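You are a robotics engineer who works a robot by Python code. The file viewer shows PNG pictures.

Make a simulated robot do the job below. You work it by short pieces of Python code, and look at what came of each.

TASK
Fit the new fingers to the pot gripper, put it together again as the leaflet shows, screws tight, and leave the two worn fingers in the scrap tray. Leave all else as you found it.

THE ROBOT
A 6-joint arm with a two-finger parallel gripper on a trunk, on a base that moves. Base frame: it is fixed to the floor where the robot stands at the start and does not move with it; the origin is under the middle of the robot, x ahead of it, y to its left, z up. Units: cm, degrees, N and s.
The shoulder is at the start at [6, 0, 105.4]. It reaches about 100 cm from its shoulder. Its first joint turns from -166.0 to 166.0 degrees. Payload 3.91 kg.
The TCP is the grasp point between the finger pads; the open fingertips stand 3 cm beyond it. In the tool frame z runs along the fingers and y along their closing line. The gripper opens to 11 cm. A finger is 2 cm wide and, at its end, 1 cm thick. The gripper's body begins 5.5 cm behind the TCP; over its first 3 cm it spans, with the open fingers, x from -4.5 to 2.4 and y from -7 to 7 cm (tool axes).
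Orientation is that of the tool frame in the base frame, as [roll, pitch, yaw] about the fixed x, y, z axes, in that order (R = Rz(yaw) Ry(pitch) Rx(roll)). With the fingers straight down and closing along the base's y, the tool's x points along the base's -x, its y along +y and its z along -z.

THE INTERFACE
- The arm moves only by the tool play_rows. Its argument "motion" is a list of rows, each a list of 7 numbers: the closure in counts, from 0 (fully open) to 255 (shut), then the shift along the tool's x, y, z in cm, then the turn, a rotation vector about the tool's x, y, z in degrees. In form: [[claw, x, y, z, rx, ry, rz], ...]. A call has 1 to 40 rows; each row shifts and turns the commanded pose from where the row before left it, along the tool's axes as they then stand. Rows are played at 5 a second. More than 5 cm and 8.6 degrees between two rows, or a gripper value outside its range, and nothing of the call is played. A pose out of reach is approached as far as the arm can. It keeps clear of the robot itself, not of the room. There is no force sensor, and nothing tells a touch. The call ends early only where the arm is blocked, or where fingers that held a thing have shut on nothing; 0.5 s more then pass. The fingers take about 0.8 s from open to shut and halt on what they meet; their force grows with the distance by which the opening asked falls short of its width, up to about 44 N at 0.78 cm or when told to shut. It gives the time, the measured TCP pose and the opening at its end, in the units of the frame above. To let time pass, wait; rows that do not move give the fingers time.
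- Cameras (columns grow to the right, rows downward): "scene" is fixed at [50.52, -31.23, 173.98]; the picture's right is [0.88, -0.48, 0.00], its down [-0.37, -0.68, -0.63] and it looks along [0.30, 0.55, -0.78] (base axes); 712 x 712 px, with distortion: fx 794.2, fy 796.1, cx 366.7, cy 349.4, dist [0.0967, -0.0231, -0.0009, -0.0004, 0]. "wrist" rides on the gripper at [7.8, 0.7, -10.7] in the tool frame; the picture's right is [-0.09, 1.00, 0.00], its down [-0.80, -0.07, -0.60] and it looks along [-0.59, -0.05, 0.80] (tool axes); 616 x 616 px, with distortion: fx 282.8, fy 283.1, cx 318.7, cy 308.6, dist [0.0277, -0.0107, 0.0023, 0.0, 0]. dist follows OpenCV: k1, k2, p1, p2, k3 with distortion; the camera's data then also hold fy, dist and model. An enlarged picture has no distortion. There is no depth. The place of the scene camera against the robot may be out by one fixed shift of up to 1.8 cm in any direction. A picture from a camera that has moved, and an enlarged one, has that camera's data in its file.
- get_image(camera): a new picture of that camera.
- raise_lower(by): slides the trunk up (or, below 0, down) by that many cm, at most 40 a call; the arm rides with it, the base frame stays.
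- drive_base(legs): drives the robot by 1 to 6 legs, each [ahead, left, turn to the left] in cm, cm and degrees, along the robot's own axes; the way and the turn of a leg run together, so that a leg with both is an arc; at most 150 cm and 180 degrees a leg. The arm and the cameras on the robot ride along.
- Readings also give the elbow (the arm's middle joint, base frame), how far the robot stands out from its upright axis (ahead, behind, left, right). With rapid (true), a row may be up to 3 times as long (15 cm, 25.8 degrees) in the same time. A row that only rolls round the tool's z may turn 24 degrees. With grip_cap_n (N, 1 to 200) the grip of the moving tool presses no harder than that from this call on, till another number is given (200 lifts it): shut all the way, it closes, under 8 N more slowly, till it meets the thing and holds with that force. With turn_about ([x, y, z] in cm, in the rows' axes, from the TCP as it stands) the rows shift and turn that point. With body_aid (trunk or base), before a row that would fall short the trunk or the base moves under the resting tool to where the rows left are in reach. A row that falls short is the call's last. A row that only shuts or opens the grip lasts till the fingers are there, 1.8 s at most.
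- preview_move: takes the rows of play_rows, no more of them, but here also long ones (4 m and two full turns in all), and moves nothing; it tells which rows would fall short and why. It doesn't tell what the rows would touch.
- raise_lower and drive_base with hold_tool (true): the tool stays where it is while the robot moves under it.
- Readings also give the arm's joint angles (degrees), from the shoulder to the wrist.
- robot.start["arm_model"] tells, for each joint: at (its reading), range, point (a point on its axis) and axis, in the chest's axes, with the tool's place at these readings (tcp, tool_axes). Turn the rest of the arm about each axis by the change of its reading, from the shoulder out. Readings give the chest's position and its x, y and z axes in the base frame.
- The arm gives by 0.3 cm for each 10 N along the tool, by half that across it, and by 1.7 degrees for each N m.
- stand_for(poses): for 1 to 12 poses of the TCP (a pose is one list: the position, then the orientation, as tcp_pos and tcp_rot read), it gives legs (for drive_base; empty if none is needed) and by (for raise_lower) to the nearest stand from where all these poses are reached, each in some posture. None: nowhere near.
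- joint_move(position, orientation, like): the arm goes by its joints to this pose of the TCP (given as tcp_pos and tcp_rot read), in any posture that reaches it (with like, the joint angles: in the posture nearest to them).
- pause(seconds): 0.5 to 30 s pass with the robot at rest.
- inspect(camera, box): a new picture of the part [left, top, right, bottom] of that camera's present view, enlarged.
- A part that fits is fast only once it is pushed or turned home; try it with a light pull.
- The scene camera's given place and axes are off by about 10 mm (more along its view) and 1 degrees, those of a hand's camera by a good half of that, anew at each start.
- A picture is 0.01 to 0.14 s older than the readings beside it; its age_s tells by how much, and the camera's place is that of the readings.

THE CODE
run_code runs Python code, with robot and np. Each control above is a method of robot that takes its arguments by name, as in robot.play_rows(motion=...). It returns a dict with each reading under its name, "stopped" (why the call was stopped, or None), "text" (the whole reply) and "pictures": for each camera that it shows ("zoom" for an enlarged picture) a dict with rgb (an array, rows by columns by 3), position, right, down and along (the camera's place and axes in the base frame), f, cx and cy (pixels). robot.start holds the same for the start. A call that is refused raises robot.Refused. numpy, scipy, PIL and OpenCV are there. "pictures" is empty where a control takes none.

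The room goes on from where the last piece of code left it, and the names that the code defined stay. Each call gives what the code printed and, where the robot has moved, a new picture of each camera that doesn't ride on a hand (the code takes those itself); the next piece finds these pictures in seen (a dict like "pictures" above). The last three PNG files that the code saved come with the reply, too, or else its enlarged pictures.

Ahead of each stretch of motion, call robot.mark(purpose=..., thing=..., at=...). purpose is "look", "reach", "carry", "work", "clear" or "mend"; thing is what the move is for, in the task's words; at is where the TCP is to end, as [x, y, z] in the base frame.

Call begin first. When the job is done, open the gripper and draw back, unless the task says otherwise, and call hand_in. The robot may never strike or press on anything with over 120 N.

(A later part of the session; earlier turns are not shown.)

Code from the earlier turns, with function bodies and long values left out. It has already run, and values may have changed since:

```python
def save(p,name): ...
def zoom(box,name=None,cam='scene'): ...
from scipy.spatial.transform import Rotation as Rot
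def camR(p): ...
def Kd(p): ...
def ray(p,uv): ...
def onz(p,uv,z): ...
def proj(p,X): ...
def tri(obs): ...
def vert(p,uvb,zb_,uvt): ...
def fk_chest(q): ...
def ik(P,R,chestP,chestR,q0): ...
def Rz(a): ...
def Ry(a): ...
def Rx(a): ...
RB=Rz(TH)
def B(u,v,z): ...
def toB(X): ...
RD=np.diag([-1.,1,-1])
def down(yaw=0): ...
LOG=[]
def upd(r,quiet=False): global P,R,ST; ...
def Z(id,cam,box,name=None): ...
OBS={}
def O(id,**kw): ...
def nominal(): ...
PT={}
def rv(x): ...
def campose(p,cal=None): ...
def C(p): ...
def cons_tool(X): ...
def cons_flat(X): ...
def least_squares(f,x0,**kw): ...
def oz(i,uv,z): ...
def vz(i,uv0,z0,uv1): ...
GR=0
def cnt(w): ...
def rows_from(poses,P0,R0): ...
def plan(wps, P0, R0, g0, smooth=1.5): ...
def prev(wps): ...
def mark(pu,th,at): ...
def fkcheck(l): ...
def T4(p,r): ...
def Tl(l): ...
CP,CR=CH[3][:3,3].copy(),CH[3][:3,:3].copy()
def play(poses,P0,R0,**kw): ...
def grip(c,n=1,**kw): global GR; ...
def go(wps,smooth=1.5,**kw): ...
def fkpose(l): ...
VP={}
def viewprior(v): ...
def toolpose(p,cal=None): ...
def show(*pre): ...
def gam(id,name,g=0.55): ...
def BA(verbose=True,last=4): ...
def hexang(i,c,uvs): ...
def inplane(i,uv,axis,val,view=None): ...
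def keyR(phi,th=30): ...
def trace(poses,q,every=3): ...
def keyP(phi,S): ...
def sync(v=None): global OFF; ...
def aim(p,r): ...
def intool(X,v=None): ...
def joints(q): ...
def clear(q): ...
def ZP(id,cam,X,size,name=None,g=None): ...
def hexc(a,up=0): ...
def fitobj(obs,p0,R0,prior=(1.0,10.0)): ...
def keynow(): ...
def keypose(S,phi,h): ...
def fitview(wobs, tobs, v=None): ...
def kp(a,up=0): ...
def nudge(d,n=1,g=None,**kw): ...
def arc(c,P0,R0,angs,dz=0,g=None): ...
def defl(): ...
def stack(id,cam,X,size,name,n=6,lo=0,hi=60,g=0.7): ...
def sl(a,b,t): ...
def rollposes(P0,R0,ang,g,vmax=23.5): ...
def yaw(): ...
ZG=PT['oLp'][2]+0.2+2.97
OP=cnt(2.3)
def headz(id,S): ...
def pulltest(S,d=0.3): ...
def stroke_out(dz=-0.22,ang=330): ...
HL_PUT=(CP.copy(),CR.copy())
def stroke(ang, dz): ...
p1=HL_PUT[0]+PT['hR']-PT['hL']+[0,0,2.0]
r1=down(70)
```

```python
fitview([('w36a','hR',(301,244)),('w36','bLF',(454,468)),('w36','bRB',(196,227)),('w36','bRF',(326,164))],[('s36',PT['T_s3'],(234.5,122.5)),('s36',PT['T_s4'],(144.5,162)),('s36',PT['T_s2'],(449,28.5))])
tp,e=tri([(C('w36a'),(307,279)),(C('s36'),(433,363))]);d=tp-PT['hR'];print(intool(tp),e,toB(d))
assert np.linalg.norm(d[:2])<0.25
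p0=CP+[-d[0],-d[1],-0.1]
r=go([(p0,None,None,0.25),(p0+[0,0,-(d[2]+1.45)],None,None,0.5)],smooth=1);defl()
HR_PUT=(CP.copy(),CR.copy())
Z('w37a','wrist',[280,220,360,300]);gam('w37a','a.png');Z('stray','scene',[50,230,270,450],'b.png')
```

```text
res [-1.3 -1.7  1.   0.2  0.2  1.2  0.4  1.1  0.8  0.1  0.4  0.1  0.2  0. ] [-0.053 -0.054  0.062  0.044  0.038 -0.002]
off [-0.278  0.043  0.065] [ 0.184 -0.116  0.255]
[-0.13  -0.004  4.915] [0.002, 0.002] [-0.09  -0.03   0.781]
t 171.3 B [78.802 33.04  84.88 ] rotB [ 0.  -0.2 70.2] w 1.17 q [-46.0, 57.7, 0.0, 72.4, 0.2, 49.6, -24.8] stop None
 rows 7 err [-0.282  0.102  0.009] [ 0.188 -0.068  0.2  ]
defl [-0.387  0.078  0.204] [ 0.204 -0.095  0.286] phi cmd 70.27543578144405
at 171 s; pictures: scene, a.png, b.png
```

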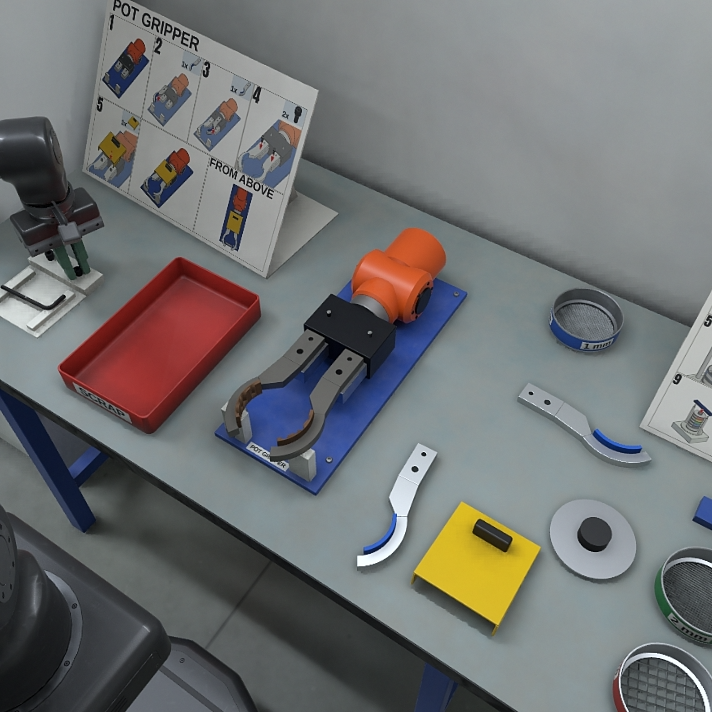

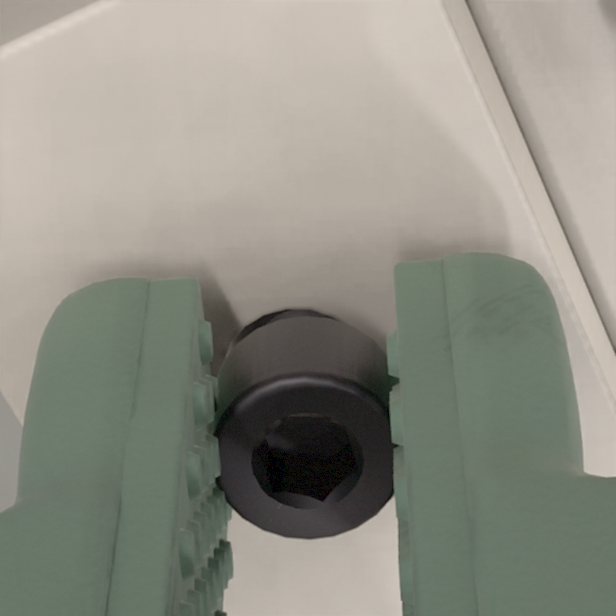

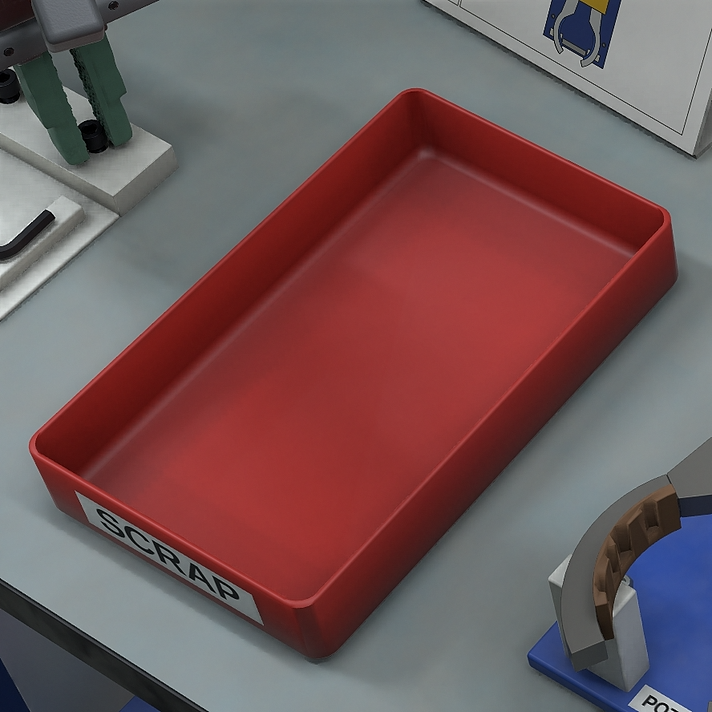

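```python
ZT=79.95
print(vz('stray',(316,663),ZT,(304,606)));print([oz('stray',uv,83.5).round(1) for uv in [(36,443),(303,600),(664,215),(414,92)]],oz('stray',(430,152),80.25))
mark('clear','right screw',CP+[0,0,2])
grip(OP)
Z('w38a','wrist',[280,220,360,300]);gam('w38a','c.png')
def midgrip(pre,s=1.9):
    a,b,c,d=[PT[pre+k] for k in('sI','kink','sO','jO')];e1=(b-a)/np.linalg.norm(b-a);e2=(d-c)/np.linalg.norm(d-c);e=(e1+e2);e[2]=0;e/=np.linalg.norm(e)
    g=(a+c)/2+s*e;eb=toB(-e);return g,np.degrees(np.arctan2(eb[1],eb[0]))
gL,yL=midgrip('oL');gR,yR=midgrip('oR');print(toB(gL),yL,toB(gR),yR)
OFF=(B(-0.23,0.05,0.1),np.eye(3))
DZ=2.97-1.2
p1,r1=aim(gL+[0,0,DZ],down(yL));mark('reach','worn left finger',p1)
r=go([(CP+[0,0,2],None,None,1.5),(B(78.3,16,93),sl(CR,r1,.4),cnt(4.4),4.5),(p1+B(0,1.5,4.2),r1,None,4.5),(p1+[0,0,2],r1,None,2),(p1,r1,None,1.2)],smooth=1.5);defl()
Z('w39','wrist',[140,20,500,380]);gam('w39','a.png',.7)
```

```text
[array([63.306,  5.087, 79.95 ]), array([63.609,  4.904, 84.164])]
[array([63.7, 20.8, 83.5]), array([64.1,  5.5, 83.5]), array([89.4,  6.3, 83.5]), array([88.9, 21.2, 83.5])] [88.33  20.422 80.25 ]
t 172.1 B [78.728 32.944 84.8  ] rotB [-0.2  0.1 70.3] w 2.28 q [-46.2, 57.9, 0.0, 72.4, -0.4, 49.6, -24.2] stop None
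[77.791 -7.487 88.353] -7.364066454437664 [ 77.875 -14.42   88.352] 8.573290702370075
t 175.7 B [77.728 -7.598 90.25 ] rotB [ 0.1 -0.2 -7.1] w 4.26 q [-4.3, 40.5, 0.0, 98.7, 0.2, 40.5, 10.9] stop None
 rows 16 err [-0.293 -0.061  0.227] [ 0.074 -0.211  0.264]
defl [-0.246  0.001  0.287] [ 0.123 -0.274  0.228] phi cmd 352.91136932700635
at 176 s; pictures: scene, c.png, a.png
```

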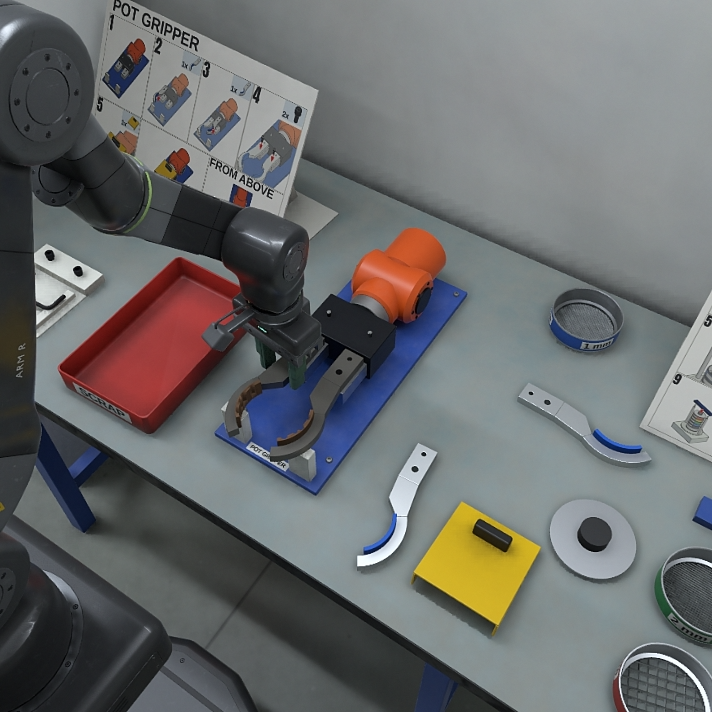

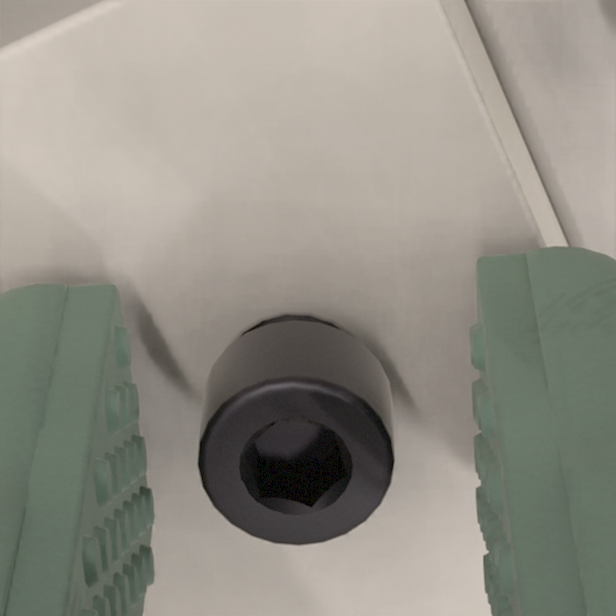

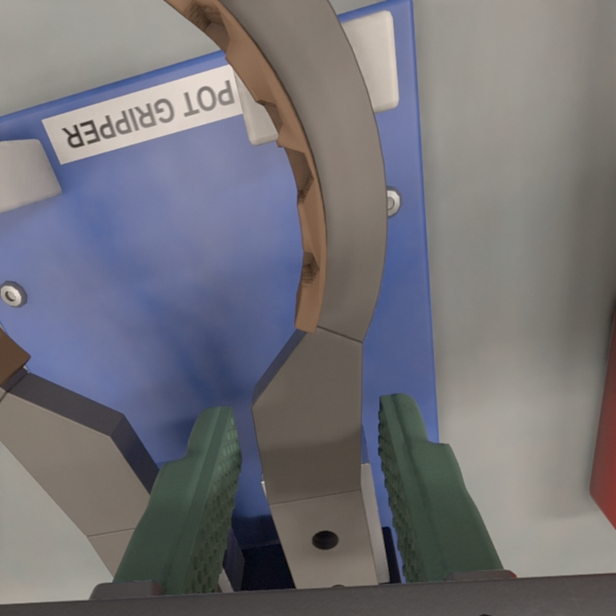

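```python
fitview([('w39','scrFR',(9.5,294.5)),('w39','oLjO',(362,342)),('w39','oLkink',(253,410)),('w39','oLsI',(270,503)),('w39','oLsO',(360,489)),('w39','oRsO',(88,537)),('w39','oRkink',(110,437))],[])
print(intool(gL))
grip(255);defl()
Z('w40','wrist',[140,20,500,380]);gam('w40','a.png',.7)
OL_GRIP=(CP.copy(),CR.copy())
p1=B(78.5,15.8,CP[2]-(86.95-80.3));r1=down(yL+1)
mark('carry','worn left finger',p1)
r=go([(CP+[0,0,1.3],None,None,0.6),(CP+[0,0,3],None,None,2),(B(78.4,12,CP[2]+2),r1,None,4.5),(p1+[0,0,5],r1,None,3),(p1+[0,0,1],r1,None,2),(p1,r1,None,0.7)]);defl()
Z('w41','wrist',None,'b.png');Z('s41','scene',[50,230,270,450],'c.png')
```

```text
res [ 0.2  1.8  0.9  1.  -0.9 -2.3  0.1  1.6  0.7  0.1 -0.7 -0.8 -0.5 -0.9] [-0.092 -0.017  0.066 -0.007 -0.031 -0.001]
off [-0.271 -0.042  0.258] [ 0.102 -0.271  0.243]
[-0.021  0.092  1.928]
t 176.8 B [77.809 -7.574 90.27 ] rotB [ 0.1  0.1 -6.9] w 3.0 q [-4.3, 40.6, 0.0, 98.7, 0.1, 40.6, 10.7] stop None
defl [-0.301 -0.008  0.22 ] [ 0.035 -0.079  0.512] phi cmd 352.91136932700635
t 180.0 B [78.182 15.793 83.72 ] rotB [ 0.1  0.1 -6.2] w 3.0 q [-32.0, 51.9, 0.0, 91.1, 0.1, 36.9, 37.8] stop None
 rows 15 err [-0.318 -0.007  0.347] [0.11  0.088 0.164]
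defl [-0.405  0.041  0.251] [ 0.025 -0.039  0.108] phi cmd 353.91136932700635
at 180 s; pictures: scene, a.png, b.png, c.png
```

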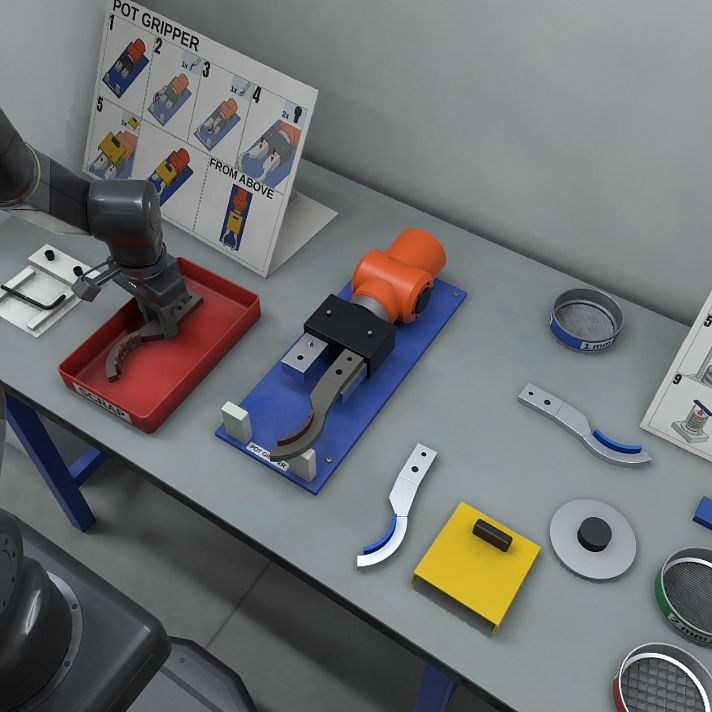

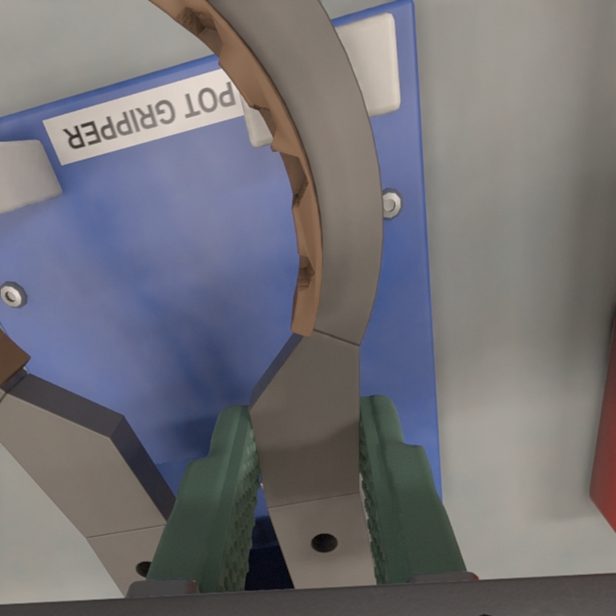

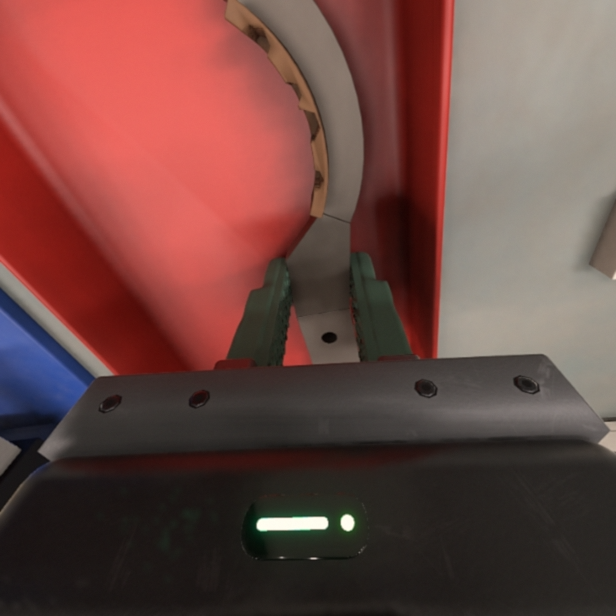

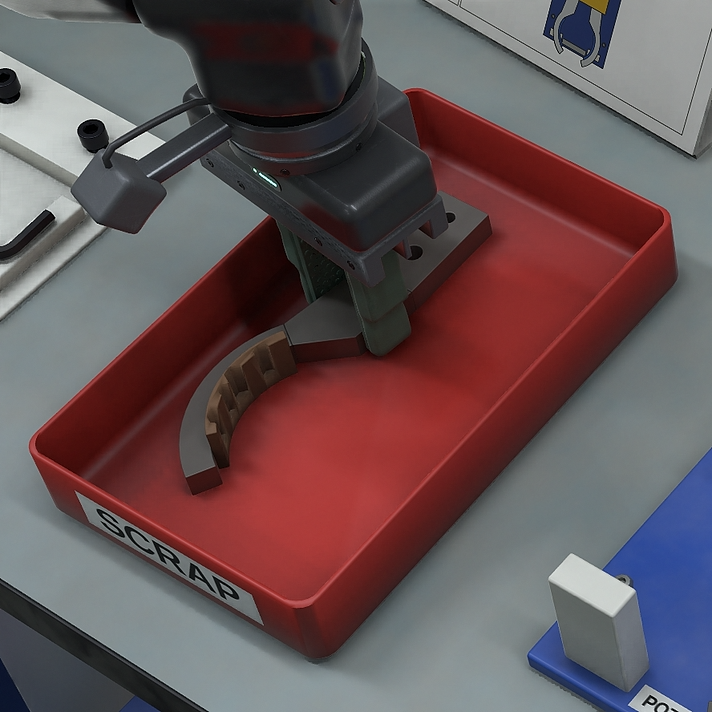

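```python
mark('clear','worn left finger',CP+[0,0,5])
grip(cnt(4.2))
Z('w42','wrist',[140,20,500,380]);gam('w42','c.png',.7);Z('s42','scene',[270,320,350,400],'b.png')
OFF=(B(-0.26,0.0,0.2),np.eye(3))
p1,r1=aim(gR+[0,0,DZ],down(yR));mark('reach','worn right finger',p1)
r=go([(CP+[0,0,5],None,None,2.5),(B(78.2,5,94.5),sl(CR,r1,.4),cnt(4.4),4.5),(p1+B(0,1.0,4.6),r1,None,4.5),(p1+[0,0,2],r1,None,2),(p1,r1,None,1.2)],smooth=1.5);defl()
Z('w43','wrist',[180,20,540,380]);gam('w43','a.png',.7)
```

```text
t 180.8 B [78.23  15.778 83.54 ] rotB [ 0.   0.2 -6.2] w 4.17 q [-32.0, 52.0, 0.0, 91.0, 0.1, 36.9, 37.9] stop None
t 184.0 B [ 78.035 -14.453  90.01 ] rotB [ 0.3 -0.3  8.6] w 4.17 q [4.6, 41.8, 0.0, 96.6, 0.3, 41.3, -13.7] stop None
 rows 14 err [-0.1   -0.033  0.088] [ 0.341 -0.252  0.027]
defl [-0.196 -0.092  0.103] [ 0.156 -0.299 -0.082] phi cmd 8.848726483814106
at 184 s; pictures: scene, c.png, b.png, a.png
```

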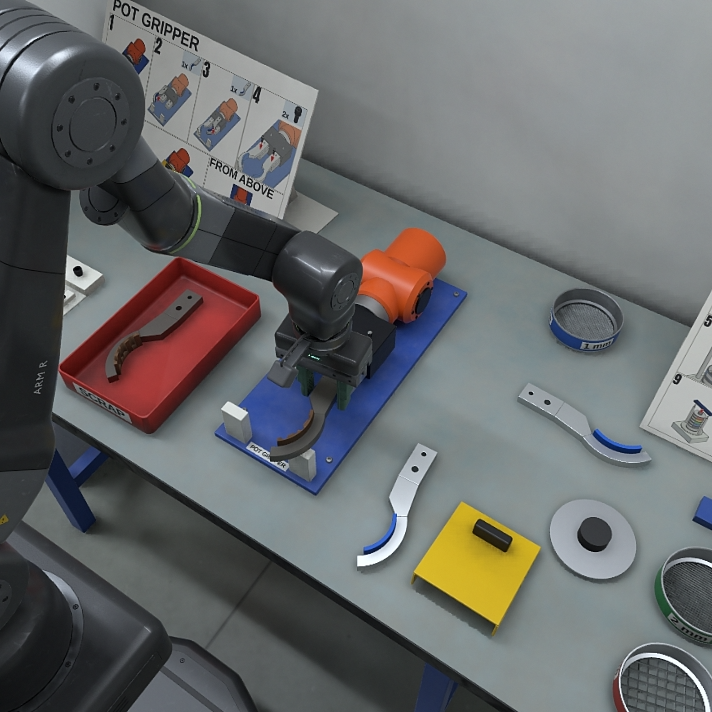

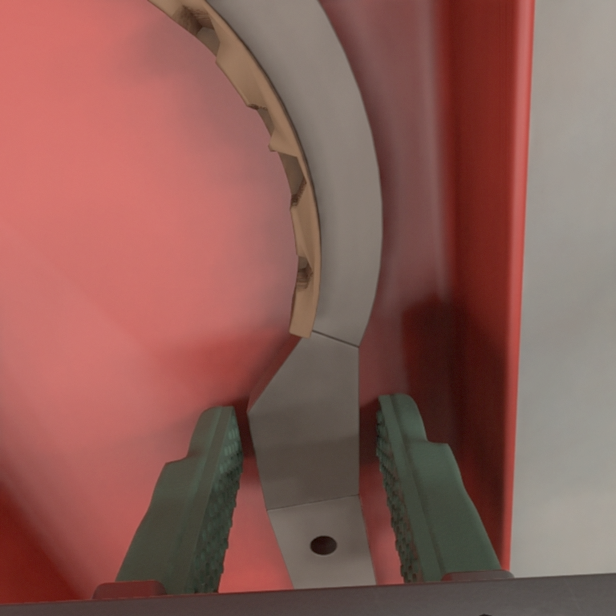

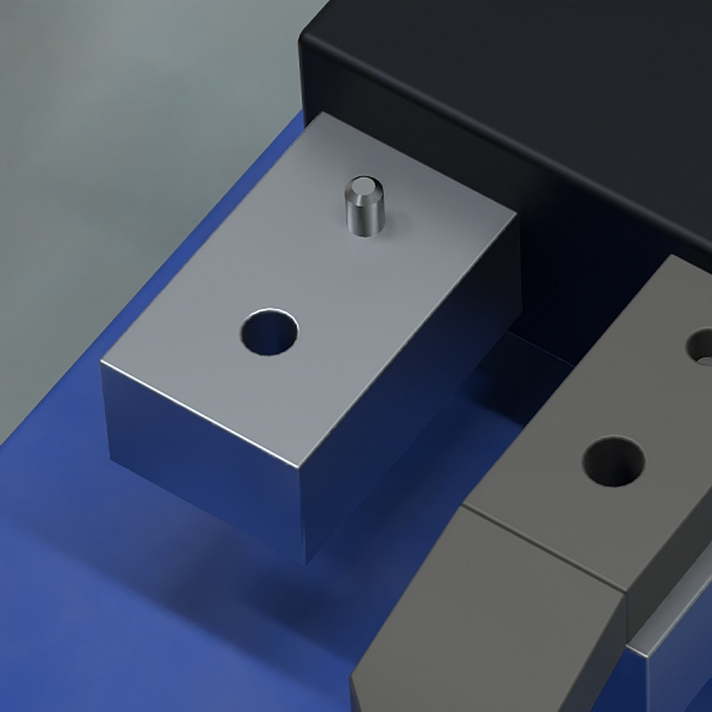

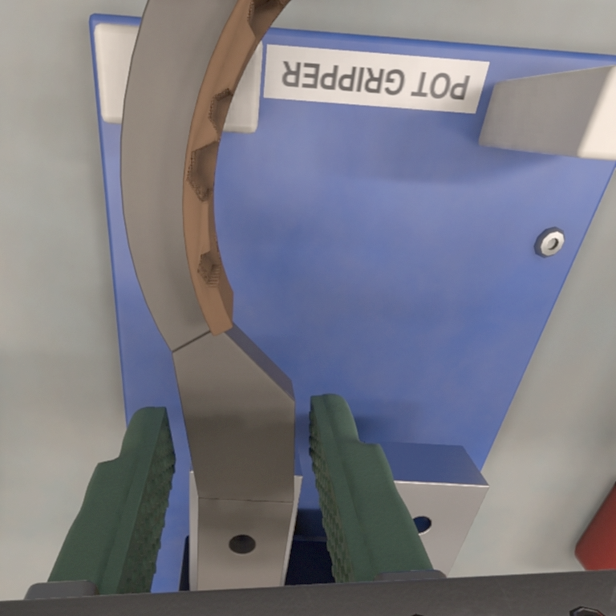

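```python
O('w43',labRF=(267,44),labLF=(489,62),labLB=(476,113),labRB=(265,99),scrFL=(553,242.5),jLfO=(487,486),oRjO=(173,351),oRkink=(294,401),oRsO=(198,499),oRsI=(292,502),jRfO=(191,472),jRfI=(301,477))
O('w39',labRF=(42,120),labRB=(60,164),scrFR=(9.5,294.5),oLjO=(362,342),oLkink=(253,410),oLsI=(270,503),oLsO=(360,489),oRsO=(88,537),oRkink=(110,437),jLfO=(370,464),jLfI=(262,482))
O('zf',labLB=(215,509),labLF=(188,541),labRF=(397,666))
O('s42',jLfO=(101,362),jLfI=(299,467),jLbI=(517,212))
grip(255);defl()
Z('w44','wrist',[180,20,540,380]);gam('w44','a.png',.7)
OR_GRIP=(CP.copy(),CR.copy())
p1=B(78.9,10.0,CP[2]-(86.95-80.28));r1=down(yR+1)
mark('carry','worn right finger',p1)
r=go([(CP+[0,0,1.3],None,None,0.6),(CP+[0,0,3],None,None,2),(B(78.8,7,CP[2]+2.8),r1,None,4.5),(p1+[0,0,6],r1,None,3),(p1+[0,0,4.3],r1,None,2)]);defl()
Z('w45','wrist',None,'b.png');Z('s45','scene',[270,320,390,440],'c.png')
```

```text
t 185.1 B [ 78.008 -14.461  90.15 ] rotB [-0.  -0.2  8.5] w 2.97 q [4.4, 41.8, 0.0, 96.7, 0.1, 41.4, -13.5] stop None
defl [-0.302  0.023  0.099] [ 0.046 -0.107  0.068] phi cmd 8.848726483814106
t 187.8 B [78.685  9.956 87.52 ] rotB [0.2 0.1 9.5] w 2.97 q [-25.5, 45.9, 0.0, 93.8, 0.2, 40.2, 15.5] stop None
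 rows 12 err [-0.215 -0.044 -0.032] [ 0.181  0.132 -0.073]
defl [-0.288  0.006  0.175] [ 0.089 -0.015 -0.107] phi cmd 9.848726483814104
at 188 s; pictures: scene, a.png, b.png, c.png
```

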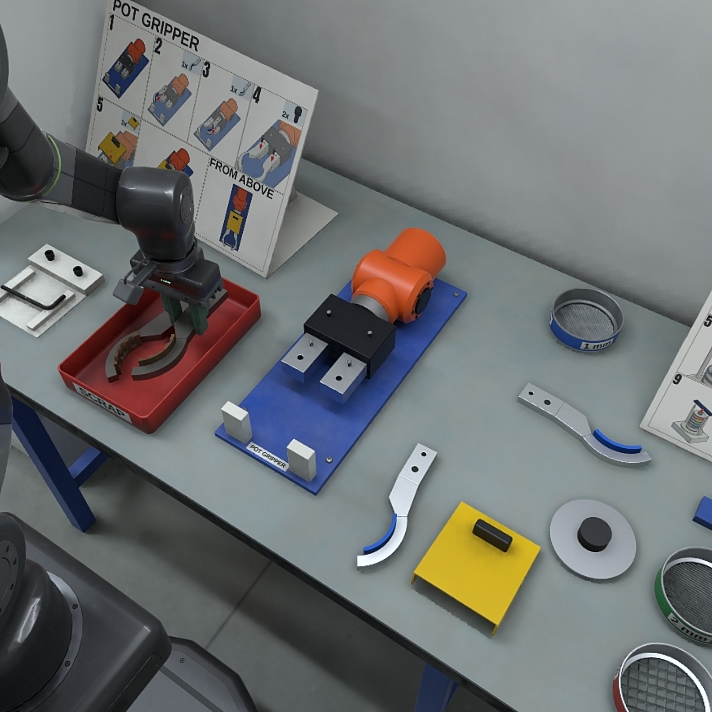

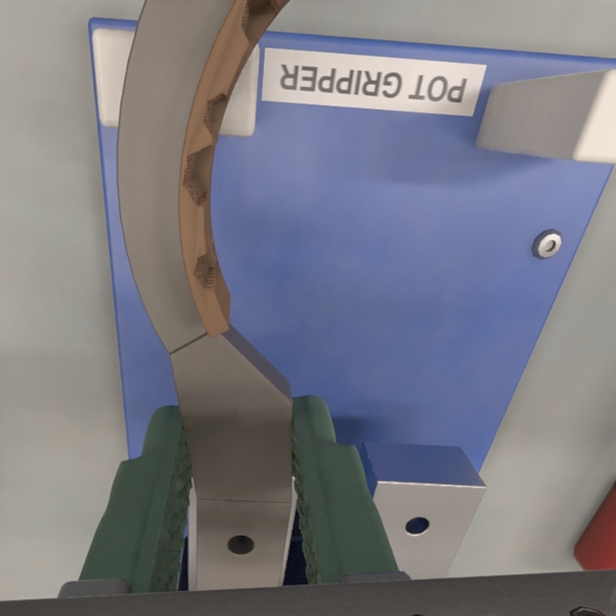

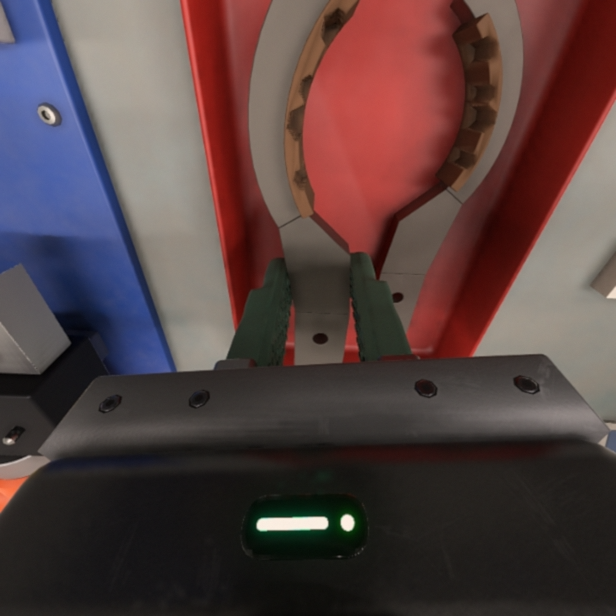

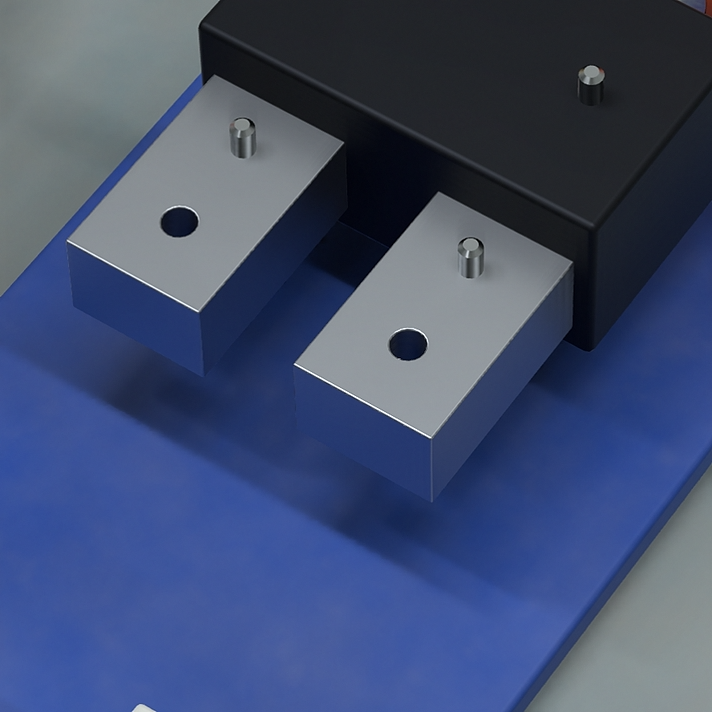

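```python
r=go([(p1+[0,0,1],r1,None,2),(p1,r1,None,0.7)]);defl()
mark('clear','worn right finger',CP+[0,0,5])
grip(cnt(4.2))
O('s45',jLh=(180,221.5),jRh=(408,344),jLfO=(67,241),jLfI=(199,311),jRfI=(295,365),jRfO=(431,437),jRbO=(572,261),jRbI=(440,193),jLbI=(344,141))
O('w44',jLh=(417,526),labRF=(265,48),labLF=(486,65),labLB=(473,116),labRB=(262,101),scrFL=(550,245),jLfO=(485,487),jLfI=(377,481))
VP.clear();BA(last=3)
for n in ('f2sI','f2kink','f2jO','f2tipO','f2tipI'): PT[n]=onz(C('sf2'),OBS[('sf2',n)],PT['f2h'][2])
show('j','f2','f1h','f1p','oLp','oRp','sL','sR')
g2,y2=midgrip('f2');g1,y1=midgrip('f1');print(toB(g2),y2,toB(g1),y1)
OFF=(B(-0.25,0.0,0.1),np.eye(3))
p1,r1=aim(g2+[0,0,DZ],down(y2));mark('reach','new left finger',p1)
wps=[(CP+[0,0,5],None,None,2.5),(B(80,2,96),sl(CR,r1,.15),cnt(4.8),4.5),(B(90,-22,97),sl(CR,r1,.6),None,4.5),(p1+B(-0.5,1.0,6),r1,None,4.5),(p1+[0,0,2.6],r1,None,2)]
r=go(wps,smooth=2);defl()
Z('w46','wrist',[140,20,500,380]);gam('w46','a.png',.8)
```

```text
t 189.2 B [78.698  9.938 83.44 ] rotB [ 0.1 -0.1  9.4] w 2.97 q [-25.6, 51.0, 0.0, 94.1, 0.2, 34.7, 15.5] stop None
 rows 5 err [-0.202 -0.062  0.188] [ 0.115 -0.082 -0.173]
defl [-0.387  0.048  0.229] [ 0.122 -0.118 -0.013] phi cmd 9.848726483814104
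t 189.9 B [78.702  9.925 83.4  ] rotB [0.1 0.  9.4] w 4.17 q [-25.6, 51.1, 0.0, 94.0, 0.1, 34.8, 15.7] stop None
  res w1e T_c3 [-3.13   1.092]
  res w1e T_c4 [-3.518  1.607]
  res w1d T_c2 [ 2.63  -0.246]
cost 74.79237678483068 331
scene [-0.044  1.038  0.6   -1.237  0.747 -0.519]
wrist [-0.204 -0.021  0.368 -0.953 -0.091 -0.452]
view 56 [-0.043 -0.016  0.016  0.007 -0.022 -0.003]
view 60 [-0.068 -0.021 -0.022  0.005 -0.004 -0.016]
view 61 [-0.032 -0.008  0.011 -0.002  0.013 -0.001]
f1h [ 78.355 -28.577  81.274]
f1p [ 80.954 -28.413  81.274]
f2h [ 97.928 -38.648  81.275]
f2p [ 98.043 -36.053  81.275]
f2eO [ 96.612 -34.797  81.269]
f2sO [ 96.366 -40.486  81.266]
f2eI [ 99.519 -34.976  81.272]
sR [ 81.662 -14.14   89.195]
sL [81.611 -7.731 89.172]
oRp [ 84.266 -14.11   88.358]
oLp [84.212 -7.699 88.357]
jLfI [79.765 -9.604 86.967]
jLbI [85.649 -9.593 87.045]
jRfO [ 79.815 -16.004  86.949]
jRbO [ 85.721 -15.961  86.98 ]
jRfI [ 79.787 -12.288  86.925]
jRbI [ 85.738 -12.238  86.856]
jLfO [79.741 -5.877 86.921]
jLh [81.639 -7.707 86.94 ]
f2sI [ 99.266 -40.619  81.275]
f2kink [ 98.716 -44.063  81.275]
f2jO [ 95.414 -45.094  81.275]
f2tipO [ 97.209 -54.054  81.275]
f2tipI [ 97.921 -52.947  81.275]
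[ 97.474 -42.422  81.27 ] 79.6328082294365 [ 74.602 -29.076  81.268] 11.481166798273213
t 194.8 B [ 97.496 -42.433  85.74 ] rotB [-0.1  0.1 79.9] w 4.77 q [25.4, 76.4, 0.0, 28.5, 0.0, 74.9, -105.7] stop None
 rows 19 err [-0.228 -0.012  0.2  ] [-0.116 -0.081  0.267]
defl [-0.221 -0.032  0.129] [-0.041 -0.109  0.28 ] phi cmd 79.90824401088055
at 195 s; pictures: scene, a.png
```

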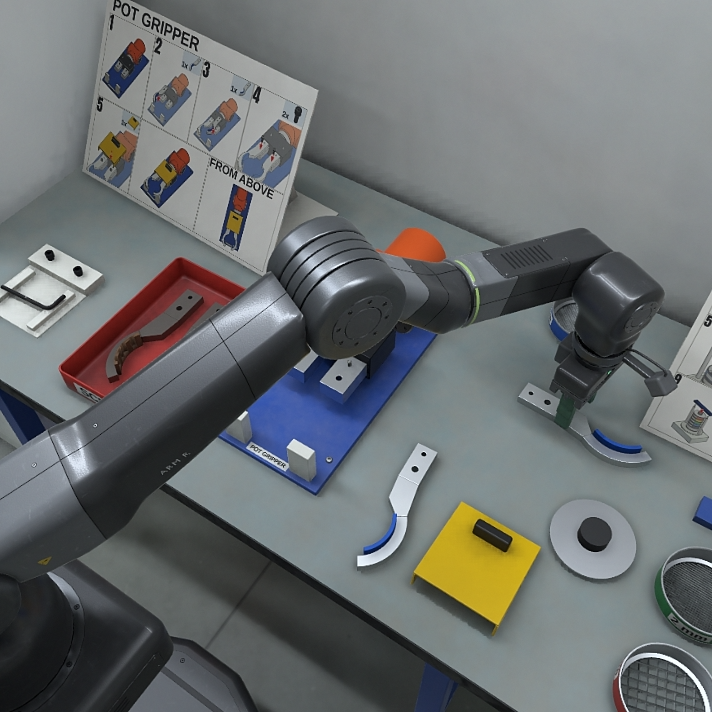

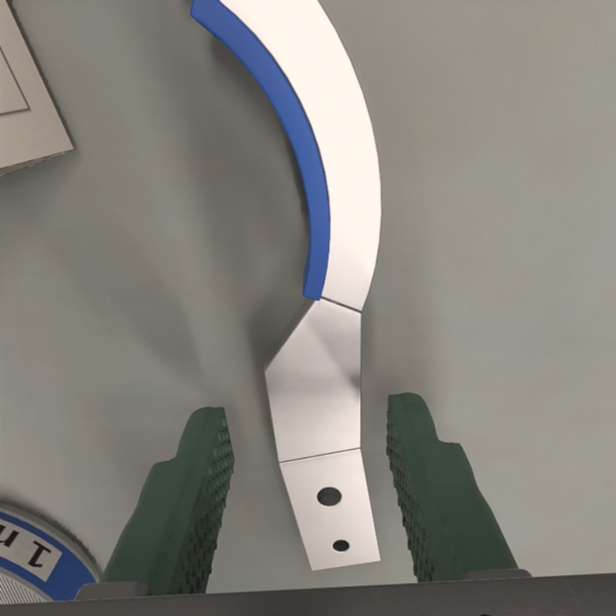

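```python
O('w46',f2h=(329.5,496),f2p=(341,545.5),f2eO=(380,560),f2eI=(313,570),f2sO=(360,448),f2sI=(279,462),f2kink=(265,372),f2jO=(361,313))
VP.clear();BA(last=1);sync()
g2,y2=midgrip('f2',1.55);print(toB(g2),y2,intool(g2))
p1,r1=aim(g2+[0,0,1.95],down(y2))
r=play(plan([(p1,r1,cnt(4.2),1.2)],CP,CR,GR,1.5)+[(p1,r1,255)],CP,CR);defl()
Z('w47','wrist',[230,190,420,380]);gam('w47','a.png',.8)
```

```text
res w1e T_c3 [-3.08   1.034]
  res w1e T_c4 [-3.421  1.612]
  res w1d T_c2 [2.741 0.008]
cost 78.21328173067138 347
scene [-0.02   1.075  0.547 -1.248  0.74  -0.494]
wrist [-0.204 -0.019  0.381 -0.948 -0.107 -0.427]
view 65 [ 0.084  0.03   0.016  0.006 -0.003  0.022]
off [-0.07  -0.056  0.133] [-0.048 -0.167  0.235]
[ 97.471 -42.071  81.302] 79.6461925145992 [-0.37   0.265  4.371]
t 197.1 B [ 97.427 -41.908  83.14 ] rotB [ 0.2 -0.1 79.6] w 2.99 q [25.2, 77.9, 0.0, 29.2, 0.2, 73.0, -105.2] stop None
 rows 5 err [-0.114  0.107  0.022] [0.087 0.011 0.188]
defl [-0.157 -0.017  0.193] [ 0.213 -0.095  0.142] phi cmd 79.689530111971
at 197 s; pictures: scene, a.png
```

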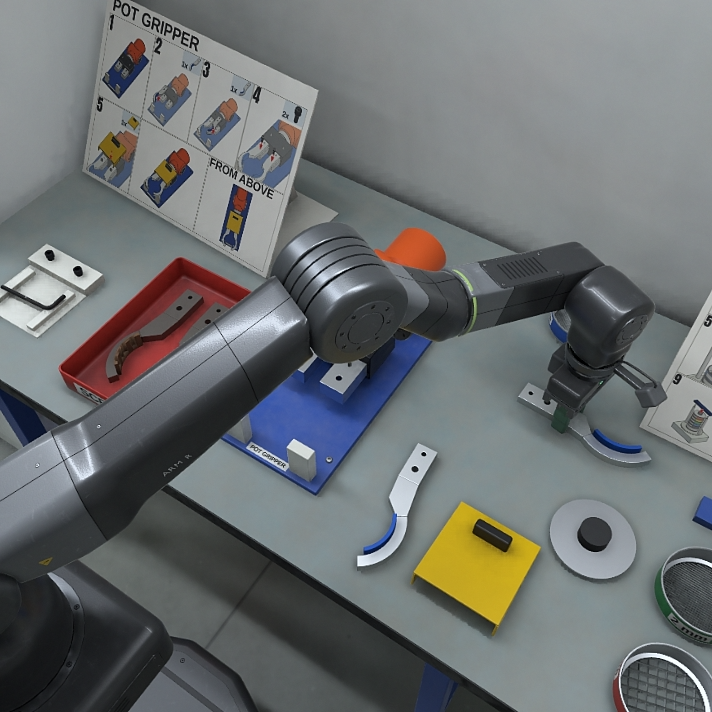

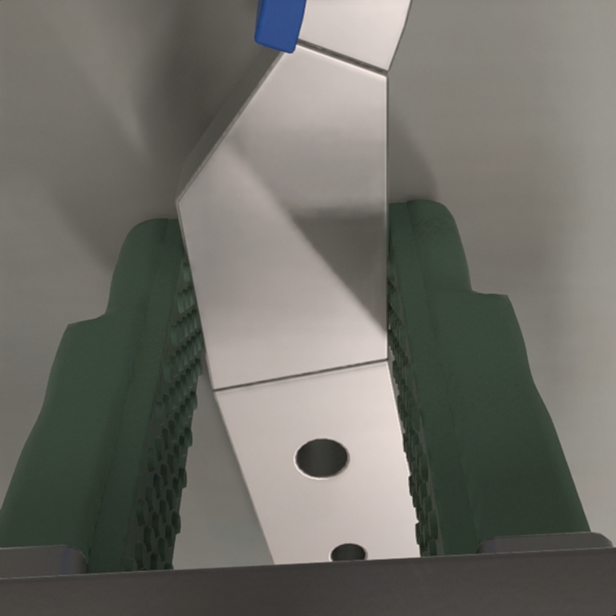

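```python
def fmodel(pre):
    o=PT[pre+'h'];e=(PT[pre+'eI']+PT[pre+'eO'])/2-(PT[pre+'sI']+PT[pre+'sO'])/2;e[2]=0;e/=np.linalg.norm(e);M=np.array([e,np.cross([0,0,1],e),[0,0,1]]).T
    return {n[2:]:((PT[n]-o)@M)*[1,1,0] for n in PT if n.startswith(pre)},o,M
FM,o_,M_=fmodel('f2');print(FM)
Pt,Rt=toolpose(len(LOG))
FP,FR=fitobj([('w47',FM['h'],(322,458.5)),('w47',FM['p'],(349,554.5)),('w47',FM['sO'],(387,359)),('w47',FM['sI'],(214,391)),('w47',FM['kink'],(177,204)),('w47',FM['jO'],(387,73))],Rt.T@(o_-Pt),Rt.T@M_,prior=(0.15,0.5))
print(FP,Rot.from_matrix(RD@FR).as_euler('xyz',degrees=True))
ZJ=86.95
print('jaw holes',oz('s45',(180,221.5),ZJ),oz('s45',(408,344),ZJ),oz('s42',(269.5,332),ZJ))
print('pins',vz('s45',proj(C('s45'),np.r_[PT['oLp'][:2],ZJ])[0],ZJ,(242,124)),vz('s45',proj(C('s45'),np.r_[PT['oRp'][:2],ZJ])[0],ZJ,(471,244)))
show('sL','sR','oLp','oRp','jLh')
JL=np.r_[(PT['sL'][:2]+PT['jLh'][:2])/2,ZJ];JR=np.r_[(PT['sR'][:2]+onz(C('s45'),(408,344),ZJ)[:2])/2,ZJ];JA=0.5
def fpose(J,h):
    Rr=RB@Rz(JA)@FR.T;return J+[0,0,1.4+h]-Rr@FP,Rr
OFF=(B(-0.27,-0.02,0.2),np.eye(3))
p1,r1=aim(*fpose(JL,1.55));mark('carry','new left finger',fpose(JL,0)[0])
r=go([(CP+[0,0,1],None,None,1),(CP+B(-1.5,1,6),None,None,3),(B(84,-26,95),sl(CR,r1,.55),None,4.5),(p1+B(-0.4,-1,3),r1,None,4),(p1,r1,None,1.2)],smooth=2);defl()
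Z('w48','wrist',[100,20,460,380]);gam('w48','a.png',.8);Z('w48a','wrist',[230,190,420,380]);gam('w48a','b.png',.8);Z('s48','scene',[205,290,375,460],'c.png')
```

```text
{'h': array([0., 0., 0.]), 'p': array([ 2.601, -0.012,  0.   ]), 'eO': array([ 3.792,  1.457, -0.   ]), 'sO': array([-1.893,  1.471, -0.   ]), 'eI': array([ 3.74 , -1.438,  0.   ]), 'sI': array([-1.911, -1.452, -0.   ]), 'kink': array([-5.358, -1.037, -0.   ]), 'jO': array([-6.525,  2.213, -0.   ]), 'tipO': array([-15.42,  -0.01,  -0.  ]), 'tipI': array([-14.285,  -0.675,  -0.   ])}
fit res [ 0.3 -0.1 -0.3  0.2  0.2  0.5  0.3 -0.1 -0.2 -1.  -0.3  0.5] d [-0.037  0.059 -0.05  -0.394  0.359  0.2  ]
[-3.378  0.286  1.893] [-0.528  0.582  8.247]
jaw holes [81.615 -7.728 86.95 ] [ 81.655 -14.116  86.95 ] [81.605 -7.722 86.95 ]
pins [array([84.196, -7.705, 86.95 ]), array([84.195, -7.703, 87.877])] [array([ 84.246, -14.112,  86.95 ]), array([ 84.247, -14.113,  87.878])]
sR [ 81.645 -14.14   89.189]
sL [81.597 -7.736 89.166]
oRp [ 84.246 -14.112  88.353]
oLp [84.196 -7.705 88.351]
jLh [81.619 -7.715 86.944]
t 202.0 B [78.298 -7.53  91.73 ] rotB [ 0.6 -0.6 -7.4] w 2.99 q [-4.1, 39.1, 0.0, 97.7, 0.5, 42.4, 10.8] stop None
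 rows 19 err [-0.174  0.021  0.17 ] [-0.019 -0.098  0.352]
defl [-0.206 -0.133  0.197] [-0.175 -0.182  0.297] phi cmd 352.5319151395673
at 202 s; pictures: scene, a.png, b.png, c.png
```

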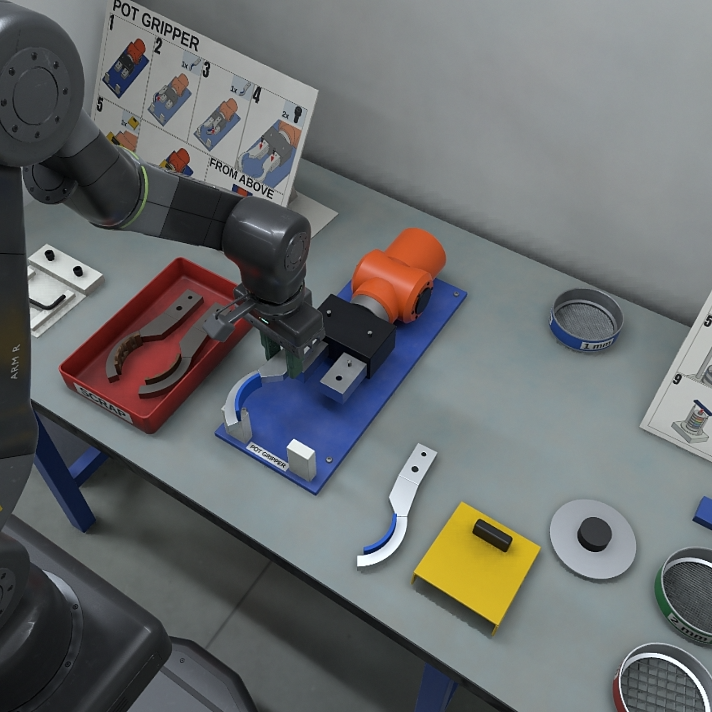

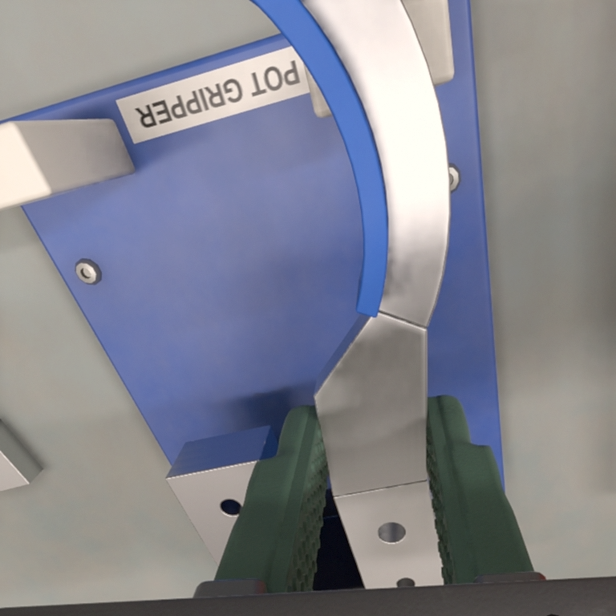

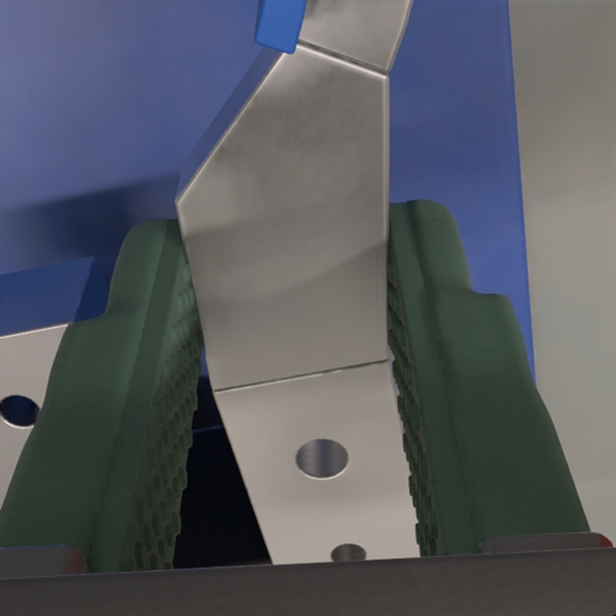

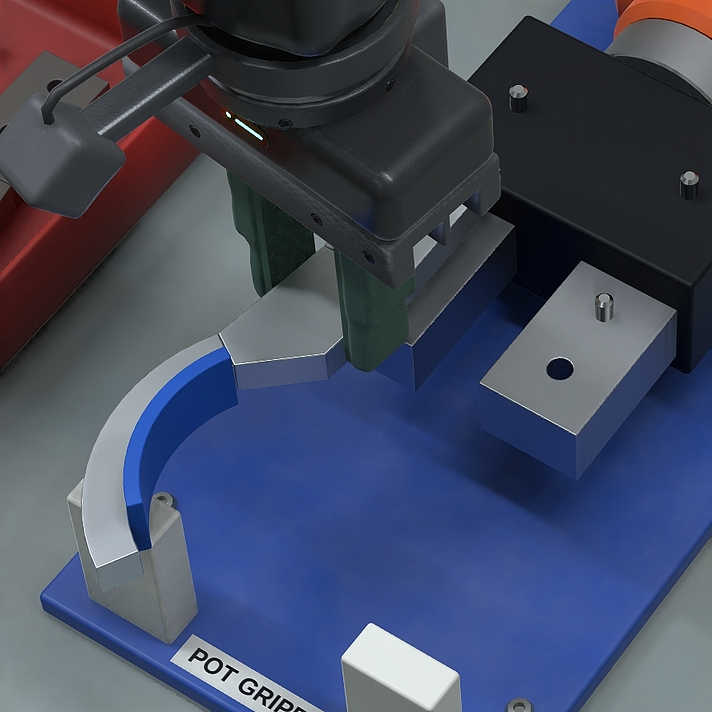

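```python
fitview([('w48','labRF',(116,101)),('w48','labRB',(133,144)),('w48','scrFR',(85.5,271)),('w48','jRfO',(167,478)),('w48a','jRh',(19,411))],[('s48',PT['T_s1'],(369,258.5)),('s48',PT['T_s2'],(317,219.5)),('s48',PT['T_s3'],(194.5,130.5)),('s48',PT['T_led'],(228.5,115))])
FP,FR=fitobj([('w48a',FM['h'],(322,458.5)),('w48a',FM['p'],(349,554.5)),('w48a',FM['sO'],(387,359)),('w48a',FM['sI'],(214,391)),('w48a',FM['kink'],(177,204)),('w48a',FM['jO'],(387,73)),('s48',FM['tipO'],(95,567)),('s48',FM['tipI'],(137,550)),('s48',FM['jO'],(219,333)),('s48',FM['kink'],(324,354))],FP,FR,prior=(0.15,0.7))
def fnow(J,pin):
    Pt,Rt=toolpose(len(LOG));print('hole',toB(Pt+Rt@FP-J-[0,0,1.4]),'pin',toB(Pt+Rt@(FP+FR@FM['p'])-PT[pin]),'rot',Rot.from_matrix(RB.T@Rt@FR).as_euler('xyz',degrees=True))
fnow(JL,'oLp')
```

```text
Traceback (most recent call last):
  File "code78", line 2, in <module>
    fitview([('w48','labRF',(116,101)),('w48','labRB',(133,144)),('w48','scrFR',(85.5,271)),('w48','jRfO',(167,478)),('w48a','jRh',(19,411))],[('s48',PT['T_s1'],(369,258.5)),('s48',PT['T_s2'],(317,219.5)),('s48',PT['T_s3'],(194.5,130.5)),('s48',PT['T_led'],(228.5,115))])
    ~~~~~~~^^^^^^^^^^^^^^^^^^^^^^^^^^^^^^^^^^^^^^^^^^^^^^^^^^^^^^^^^^^^^^^^^^^^^^^^^^^^^^^^^^^^^^^^^^^^^^^^^^^^^^^^^^^^^^^^^^^^^^^^^^^^^^^^^^^^^^^^^^^^^^^^^^^^^^^^^^^^^^^^^^^^^^^^^^^^^^^^^^^^^^^^^^^^^^^^^^^^^^^^^^^^^^^^^^^^^^^^^^^^^^^^^^^^^^^^^^^^^^^^^^^^^^^^^^^^^^^^^^^^
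  File "code42", line 13, in fitview
    r0=f(x);J=np.array([(f(x+1e-4*e)-r0)/1e-4 for e in np.eye(6)]).T;x=x-np.linalg.lstsq(J,r0,rcond=None)[0]
  File "code42", line 8, in f
    X=PT[X] if isinstance(X,str) else X
      ~~^^^
KeyError: 'jRh'
at 202 s; pictures: none, as the robot has not moved
```

```python
PT['jRh']=JR.copy()
fitview([('w48','labRF',(116,101)),('w48','labRB',(133,144)),('w48','scrFR',(85.5,271)),('w48','jRfO',(167,478)),('w48a','jRh',(19,411))],[('s48',PT['T_s1'],(369,258.5)),('s48',PT['T_s2'],(317,219.5)),('s48',PT['T_s3'],(194.5,130.5)),('s48',PT['T_led'],(228.5,115))])
FP,FR=fitobj([('w48a',FM['h'],(322,458.5)),('w48a',FM['p'],(349,554.5)),('w48a',FM['sO'],(387,359)),('w48a',FM['sI'],(214,391)),('w48a',FM['kink'],(177,204)),('w48a',FM['jO'],(387,73)),('s48',FM['tipO'],(95,567)),('s48',FM['tipI'],(137,550)),('s48',FM['jO'],(219,333)),('s48',FM['kink'],(324,354))],FP,FR,prior=(0.15,0.7))
def fnow(J,pin):
    Pt,Rt=toolpose(len(LOG));print('hole',toB(Pt+Rt@FP-J-[0,0,1.4]),'pin',toB(Pt+Rt@(FP+FR@FM['p'])-PT[pin]),'rot',Rot.from_matrix(RB.T@Rt@FR).as_euler('xyz',degrees=True))
fnow(JL,'oLp')
```

```text
res [-0.3 -0.6  0.4  0.2 -0.7  1.6 -1.   0.4  1.1 -0.3 -0.2 -1.5  0.   0.
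  0.4  0.7  0.2 -0. ] [-0.05  -0.007 -0.02   0.007 -0.028 -0.035]
off [-0.18  -0.058  0.149] [-0.127 -0.116  0.373]
fit res [-0.1 -0.2 -1.  -0.   0.2  0.2 -0.1  0.1 -0.1 -1.   0.6  0.1  1.4 -0.1
  0.7  0.  -1.1 -0.1 -0.2 -1.3] d [ 0.013 -0.007 -0.011 -0.409  0.185 -0.153]
hole [ 0.081 -0.025  1.518] pin [ 0.093 -0.026  1.513] rot [-0.537  0.07   0.719]
at 202 s; pictures: none, as the robot has not moved
```

```python
r=go([(*aim(*fpose(JL,1.15)),None,0.4),(*aim(*fpose(JL,0.55)),None,0.25)],smooth=1);defl()
Z('w49','wrist',[100,20,460,380]);gam('w49','a.png',.8);Z('w49a','wrist',[230,190,420,380]);gam('w49a','b.png',.8);Z('s49','scene',[205,290,375,460],'c.png')
```

```text
t 203.2 B [78.057 -7.514 90.77 ] rotB [ 1.1 -0.8 -7.9] w 2.99 q [-4.0, 40.0, 0.0, 98.3, 1.5, 40.7, 10.4] stop None
 rows 5 err [-0.333  0.016  0.18 ] [-0.089 -0.297  0.077]
defl [-0.357 -0.012  0.182] [-0.056 -0.272  0.057] phi cmd 352.31447402984224
at 203 s; pictures: scene, a.png, b.png, c.png
```

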